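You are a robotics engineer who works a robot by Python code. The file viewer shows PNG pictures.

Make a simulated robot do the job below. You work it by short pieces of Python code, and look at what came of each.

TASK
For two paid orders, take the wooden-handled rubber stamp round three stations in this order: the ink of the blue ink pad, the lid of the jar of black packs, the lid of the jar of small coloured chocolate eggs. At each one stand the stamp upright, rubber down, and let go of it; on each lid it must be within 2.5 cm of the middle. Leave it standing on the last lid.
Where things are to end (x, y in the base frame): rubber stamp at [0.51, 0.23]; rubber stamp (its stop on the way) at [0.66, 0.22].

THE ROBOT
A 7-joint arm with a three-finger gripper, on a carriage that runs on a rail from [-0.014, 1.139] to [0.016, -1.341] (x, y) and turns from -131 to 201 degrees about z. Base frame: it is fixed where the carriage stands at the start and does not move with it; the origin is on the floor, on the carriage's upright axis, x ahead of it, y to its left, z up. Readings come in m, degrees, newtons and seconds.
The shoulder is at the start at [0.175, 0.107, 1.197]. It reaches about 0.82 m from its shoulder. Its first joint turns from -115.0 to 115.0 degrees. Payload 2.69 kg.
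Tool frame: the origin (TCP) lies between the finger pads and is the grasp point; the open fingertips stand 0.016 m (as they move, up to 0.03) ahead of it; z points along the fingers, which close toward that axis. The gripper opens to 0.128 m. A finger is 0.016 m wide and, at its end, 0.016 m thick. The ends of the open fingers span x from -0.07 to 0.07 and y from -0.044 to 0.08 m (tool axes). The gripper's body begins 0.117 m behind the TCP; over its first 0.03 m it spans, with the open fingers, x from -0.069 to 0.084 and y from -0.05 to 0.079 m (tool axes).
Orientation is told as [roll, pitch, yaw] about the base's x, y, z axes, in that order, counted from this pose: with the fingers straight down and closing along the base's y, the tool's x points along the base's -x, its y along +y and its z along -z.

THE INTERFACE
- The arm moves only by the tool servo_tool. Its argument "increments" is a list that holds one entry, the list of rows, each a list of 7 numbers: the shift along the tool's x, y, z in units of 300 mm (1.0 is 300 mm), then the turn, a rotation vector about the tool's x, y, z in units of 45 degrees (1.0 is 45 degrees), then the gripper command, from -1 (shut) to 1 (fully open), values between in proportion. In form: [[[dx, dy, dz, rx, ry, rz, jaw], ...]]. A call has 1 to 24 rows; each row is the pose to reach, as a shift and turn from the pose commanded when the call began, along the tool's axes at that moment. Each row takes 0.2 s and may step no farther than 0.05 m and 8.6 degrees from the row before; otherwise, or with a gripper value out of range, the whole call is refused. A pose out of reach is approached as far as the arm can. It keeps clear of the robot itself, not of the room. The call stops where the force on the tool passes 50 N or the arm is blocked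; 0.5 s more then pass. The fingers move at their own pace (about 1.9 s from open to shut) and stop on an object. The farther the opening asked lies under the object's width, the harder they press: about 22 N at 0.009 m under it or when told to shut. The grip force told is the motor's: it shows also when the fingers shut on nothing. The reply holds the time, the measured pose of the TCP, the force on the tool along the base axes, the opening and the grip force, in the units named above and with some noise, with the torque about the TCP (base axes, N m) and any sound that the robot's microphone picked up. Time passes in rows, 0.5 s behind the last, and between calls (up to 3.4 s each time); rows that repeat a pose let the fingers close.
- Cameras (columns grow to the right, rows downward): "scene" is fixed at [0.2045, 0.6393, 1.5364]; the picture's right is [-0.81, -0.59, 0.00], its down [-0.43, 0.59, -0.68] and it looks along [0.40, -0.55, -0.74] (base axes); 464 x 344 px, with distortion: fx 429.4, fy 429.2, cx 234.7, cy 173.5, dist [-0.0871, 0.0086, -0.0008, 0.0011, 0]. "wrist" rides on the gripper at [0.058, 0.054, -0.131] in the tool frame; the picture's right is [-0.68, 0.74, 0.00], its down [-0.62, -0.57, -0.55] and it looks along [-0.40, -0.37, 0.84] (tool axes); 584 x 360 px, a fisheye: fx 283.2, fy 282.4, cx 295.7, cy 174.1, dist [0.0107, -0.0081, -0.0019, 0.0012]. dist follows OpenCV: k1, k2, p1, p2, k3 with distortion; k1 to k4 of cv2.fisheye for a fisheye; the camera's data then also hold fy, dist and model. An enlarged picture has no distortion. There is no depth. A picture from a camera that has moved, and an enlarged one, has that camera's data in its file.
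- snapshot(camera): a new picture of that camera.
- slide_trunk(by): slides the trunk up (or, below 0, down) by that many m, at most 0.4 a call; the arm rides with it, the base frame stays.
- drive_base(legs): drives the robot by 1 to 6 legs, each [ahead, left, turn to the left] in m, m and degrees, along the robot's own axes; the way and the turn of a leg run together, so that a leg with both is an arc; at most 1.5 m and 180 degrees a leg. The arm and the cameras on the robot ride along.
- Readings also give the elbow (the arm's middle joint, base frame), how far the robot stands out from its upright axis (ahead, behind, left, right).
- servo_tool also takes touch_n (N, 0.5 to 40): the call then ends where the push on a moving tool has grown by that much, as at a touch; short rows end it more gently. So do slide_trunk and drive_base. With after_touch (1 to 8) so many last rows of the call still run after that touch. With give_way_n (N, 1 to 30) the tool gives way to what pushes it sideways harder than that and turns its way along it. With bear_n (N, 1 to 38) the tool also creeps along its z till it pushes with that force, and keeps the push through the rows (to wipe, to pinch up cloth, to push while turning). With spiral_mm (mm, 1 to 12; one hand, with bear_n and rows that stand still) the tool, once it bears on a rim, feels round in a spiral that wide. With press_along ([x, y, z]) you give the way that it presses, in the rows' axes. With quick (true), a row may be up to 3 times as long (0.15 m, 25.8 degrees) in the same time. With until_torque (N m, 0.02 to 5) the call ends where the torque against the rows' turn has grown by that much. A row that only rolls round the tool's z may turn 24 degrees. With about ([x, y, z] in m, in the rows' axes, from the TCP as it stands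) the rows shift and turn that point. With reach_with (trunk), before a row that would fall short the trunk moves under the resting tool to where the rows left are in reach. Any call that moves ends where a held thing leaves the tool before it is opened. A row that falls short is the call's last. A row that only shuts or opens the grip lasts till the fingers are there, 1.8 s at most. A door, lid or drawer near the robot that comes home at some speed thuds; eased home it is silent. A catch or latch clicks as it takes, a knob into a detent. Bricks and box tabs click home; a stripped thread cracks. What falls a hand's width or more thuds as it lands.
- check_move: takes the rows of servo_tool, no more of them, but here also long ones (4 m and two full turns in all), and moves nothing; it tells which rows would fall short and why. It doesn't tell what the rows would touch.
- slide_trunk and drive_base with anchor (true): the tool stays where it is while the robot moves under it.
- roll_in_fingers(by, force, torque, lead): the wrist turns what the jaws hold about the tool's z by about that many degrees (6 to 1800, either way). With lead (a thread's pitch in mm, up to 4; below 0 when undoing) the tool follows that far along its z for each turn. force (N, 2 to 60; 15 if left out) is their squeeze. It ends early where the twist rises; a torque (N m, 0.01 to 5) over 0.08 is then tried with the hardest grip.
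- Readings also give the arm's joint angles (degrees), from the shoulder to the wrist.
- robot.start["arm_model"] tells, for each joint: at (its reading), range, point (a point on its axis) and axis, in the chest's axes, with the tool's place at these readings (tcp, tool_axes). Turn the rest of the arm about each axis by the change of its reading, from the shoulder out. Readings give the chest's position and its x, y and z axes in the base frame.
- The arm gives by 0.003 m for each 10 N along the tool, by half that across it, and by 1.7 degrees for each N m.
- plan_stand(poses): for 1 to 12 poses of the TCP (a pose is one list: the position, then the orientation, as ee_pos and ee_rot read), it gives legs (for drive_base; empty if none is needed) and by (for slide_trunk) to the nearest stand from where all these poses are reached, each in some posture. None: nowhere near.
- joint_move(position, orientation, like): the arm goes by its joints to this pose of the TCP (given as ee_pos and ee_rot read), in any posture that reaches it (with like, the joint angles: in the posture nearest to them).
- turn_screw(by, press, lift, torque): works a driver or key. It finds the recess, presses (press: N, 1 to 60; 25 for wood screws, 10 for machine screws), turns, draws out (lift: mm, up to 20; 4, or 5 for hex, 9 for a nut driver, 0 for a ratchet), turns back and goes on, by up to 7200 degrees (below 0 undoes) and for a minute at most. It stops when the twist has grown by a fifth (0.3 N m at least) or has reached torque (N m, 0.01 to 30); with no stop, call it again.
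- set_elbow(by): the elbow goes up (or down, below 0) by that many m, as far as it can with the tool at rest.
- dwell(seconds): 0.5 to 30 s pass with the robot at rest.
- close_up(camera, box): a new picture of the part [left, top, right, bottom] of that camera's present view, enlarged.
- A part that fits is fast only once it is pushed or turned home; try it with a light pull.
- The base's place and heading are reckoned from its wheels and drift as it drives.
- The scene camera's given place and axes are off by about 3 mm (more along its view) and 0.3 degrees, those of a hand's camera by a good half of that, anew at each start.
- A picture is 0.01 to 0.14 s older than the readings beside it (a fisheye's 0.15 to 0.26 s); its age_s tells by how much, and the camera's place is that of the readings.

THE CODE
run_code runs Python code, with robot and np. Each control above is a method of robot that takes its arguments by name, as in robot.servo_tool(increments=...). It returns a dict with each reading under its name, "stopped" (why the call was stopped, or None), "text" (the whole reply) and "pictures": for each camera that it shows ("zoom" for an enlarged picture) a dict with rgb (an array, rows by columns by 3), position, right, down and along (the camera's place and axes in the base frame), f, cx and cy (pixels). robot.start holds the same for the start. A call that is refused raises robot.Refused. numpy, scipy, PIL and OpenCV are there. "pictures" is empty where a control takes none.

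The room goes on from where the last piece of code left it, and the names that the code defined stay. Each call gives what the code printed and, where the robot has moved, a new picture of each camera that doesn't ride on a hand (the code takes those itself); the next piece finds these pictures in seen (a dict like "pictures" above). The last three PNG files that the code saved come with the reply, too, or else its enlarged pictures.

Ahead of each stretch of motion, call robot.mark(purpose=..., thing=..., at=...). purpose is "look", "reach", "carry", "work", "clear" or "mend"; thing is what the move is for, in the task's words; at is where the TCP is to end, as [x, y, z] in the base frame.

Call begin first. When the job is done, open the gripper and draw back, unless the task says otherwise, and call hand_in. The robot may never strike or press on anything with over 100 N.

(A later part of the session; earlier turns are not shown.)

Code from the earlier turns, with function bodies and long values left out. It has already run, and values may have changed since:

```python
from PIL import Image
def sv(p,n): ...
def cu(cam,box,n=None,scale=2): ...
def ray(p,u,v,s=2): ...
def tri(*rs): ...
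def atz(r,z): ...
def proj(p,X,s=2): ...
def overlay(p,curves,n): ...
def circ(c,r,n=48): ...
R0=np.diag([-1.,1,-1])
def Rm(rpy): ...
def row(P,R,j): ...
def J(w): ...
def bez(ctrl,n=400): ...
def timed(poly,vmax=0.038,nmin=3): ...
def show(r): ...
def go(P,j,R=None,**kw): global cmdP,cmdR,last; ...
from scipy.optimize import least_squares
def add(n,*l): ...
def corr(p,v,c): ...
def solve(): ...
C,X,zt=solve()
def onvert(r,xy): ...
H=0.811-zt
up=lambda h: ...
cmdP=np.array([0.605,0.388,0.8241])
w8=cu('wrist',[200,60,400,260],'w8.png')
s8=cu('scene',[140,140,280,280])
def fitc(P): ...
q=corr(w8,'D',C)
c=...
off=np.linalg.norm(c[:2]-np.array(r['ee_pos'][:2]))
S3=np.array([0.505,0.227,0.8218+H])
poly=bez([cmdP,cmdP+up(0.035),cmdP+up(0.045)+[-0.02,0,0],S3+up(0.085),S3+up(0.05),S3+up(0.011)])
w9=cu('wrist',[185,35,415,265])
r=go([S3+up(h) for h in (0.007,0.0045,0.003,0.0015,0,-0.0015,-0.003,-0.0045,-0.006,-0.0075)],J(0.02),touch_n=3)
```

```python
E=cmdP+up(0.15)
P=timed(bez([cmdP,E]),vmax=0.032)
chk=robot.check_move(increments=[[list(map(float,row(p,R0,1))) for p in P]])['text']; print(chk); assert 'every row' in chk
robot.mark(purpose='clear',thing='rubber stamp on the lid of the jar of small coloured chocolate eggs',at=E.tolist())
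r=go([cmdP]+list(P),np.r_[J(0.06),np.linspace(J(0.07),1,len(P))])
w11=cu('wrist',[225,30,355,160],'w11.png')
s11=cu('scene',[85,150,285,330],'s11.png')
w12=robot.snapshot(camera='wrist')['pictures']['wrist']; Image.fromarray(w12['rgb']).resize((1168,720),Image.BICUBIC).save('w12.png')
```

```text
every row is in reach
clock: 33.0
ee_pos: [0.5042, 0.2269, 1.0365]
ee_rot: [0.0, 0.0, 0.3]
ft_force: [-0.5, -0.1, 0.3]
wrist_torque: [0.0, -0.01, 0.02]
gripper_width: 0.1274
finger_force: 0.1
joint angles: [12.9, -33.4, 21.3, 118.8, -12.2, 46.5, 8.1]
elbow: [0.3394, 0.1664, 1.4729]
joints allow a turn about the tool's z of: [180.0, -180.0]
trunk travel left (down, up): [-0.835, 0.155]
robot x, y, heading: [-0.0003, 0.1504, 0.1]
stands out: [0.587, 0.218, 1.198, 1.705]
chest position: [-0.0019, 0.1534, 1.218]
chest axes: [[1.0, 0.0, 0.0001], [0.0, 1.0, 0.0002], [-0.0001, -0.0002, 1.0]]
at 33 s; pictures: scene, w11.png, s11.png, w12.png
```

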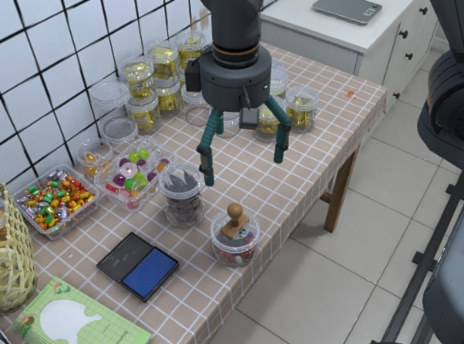

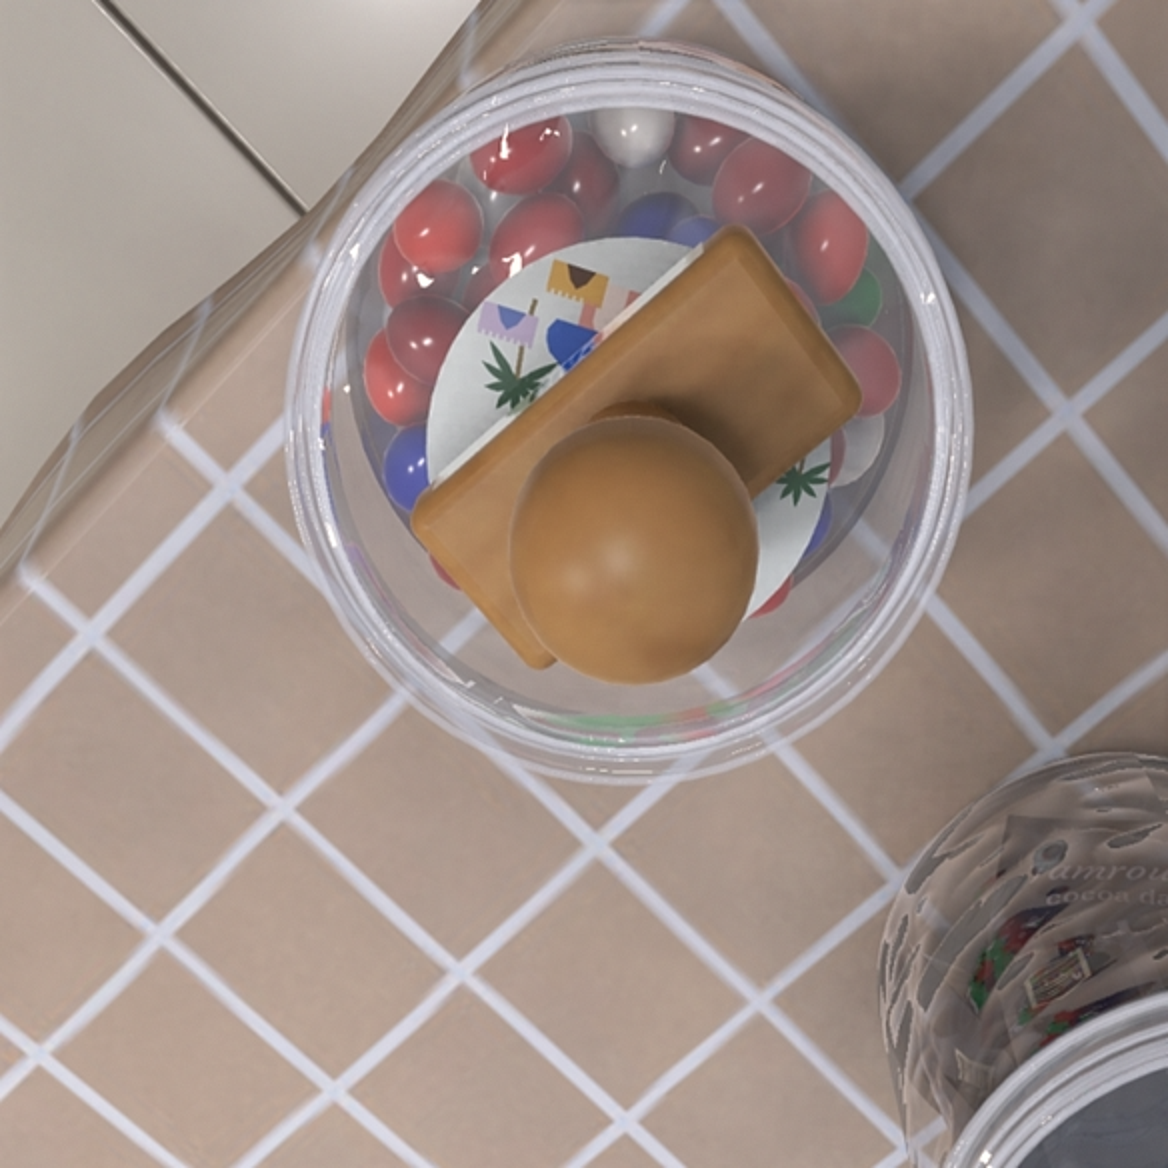

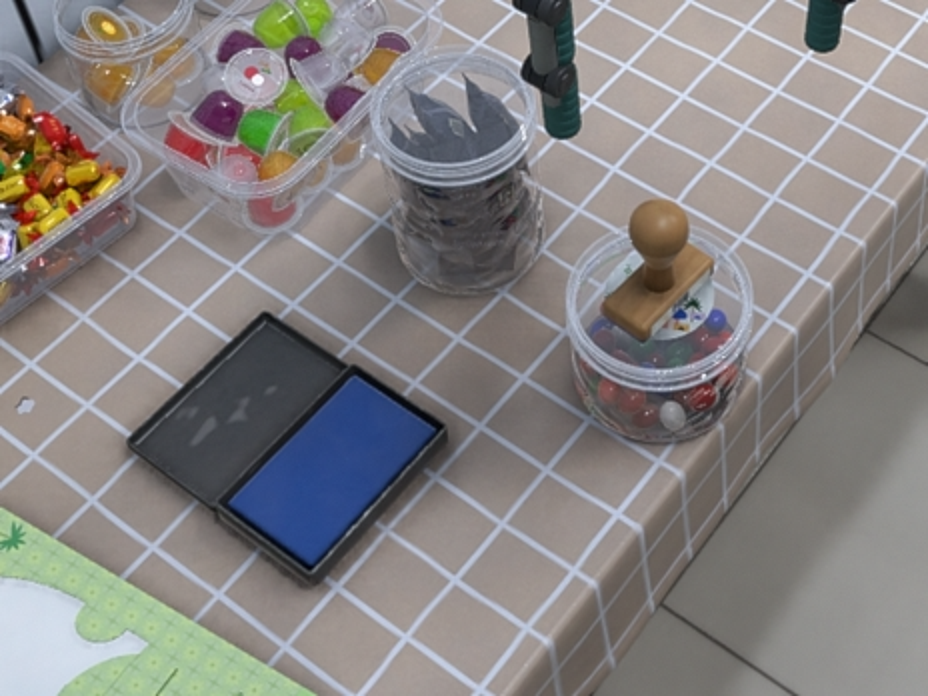

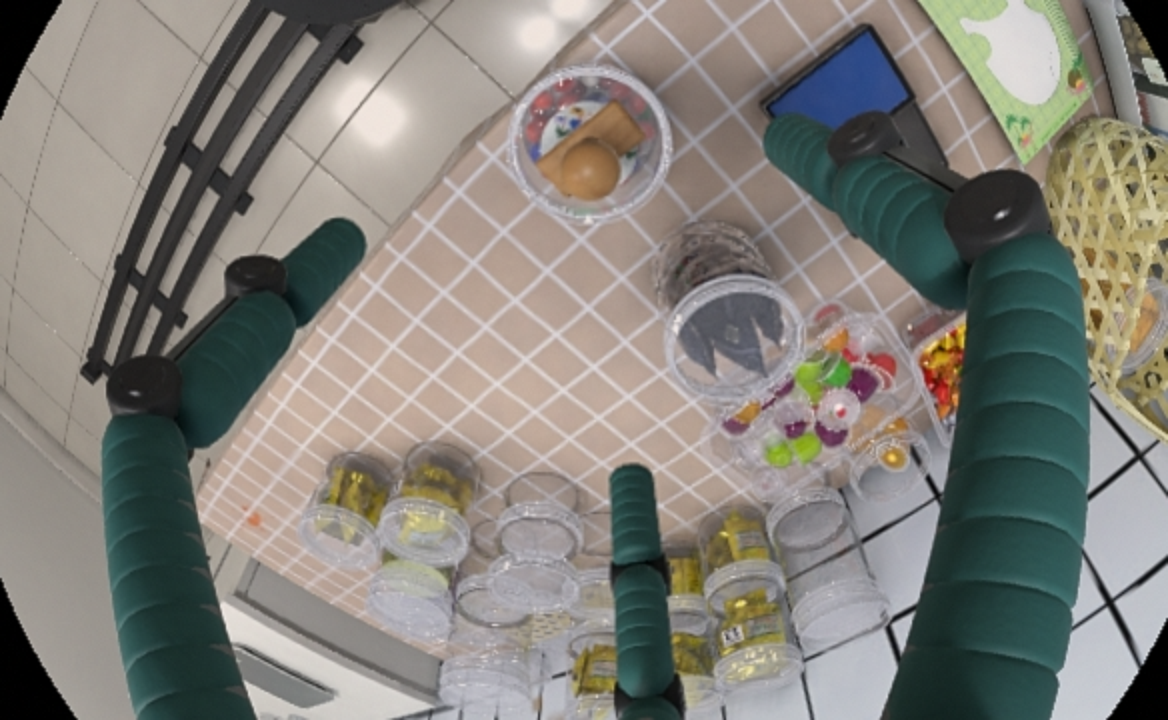

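```python
q=corr(w11,'D',C)
c=fitc([atz(ray(q,*uv),0.822) for uv in ((286,430),(973,430),(630,785),(405,695),(860,692),(630,72))])
k=atz(ray(q,634,550),0.822+0.0607)
print(c,k,np.linalg.norm(c[:2]-k[:2]))
```

```text
[0.5063 0.2242 0.0507] [0.5045 0.2267 0.8827] 0.0030805843601498886
at 33 s; pictures: none, as the robot has not moved
```

Request:
hand_in()

```text
Handed in.
```

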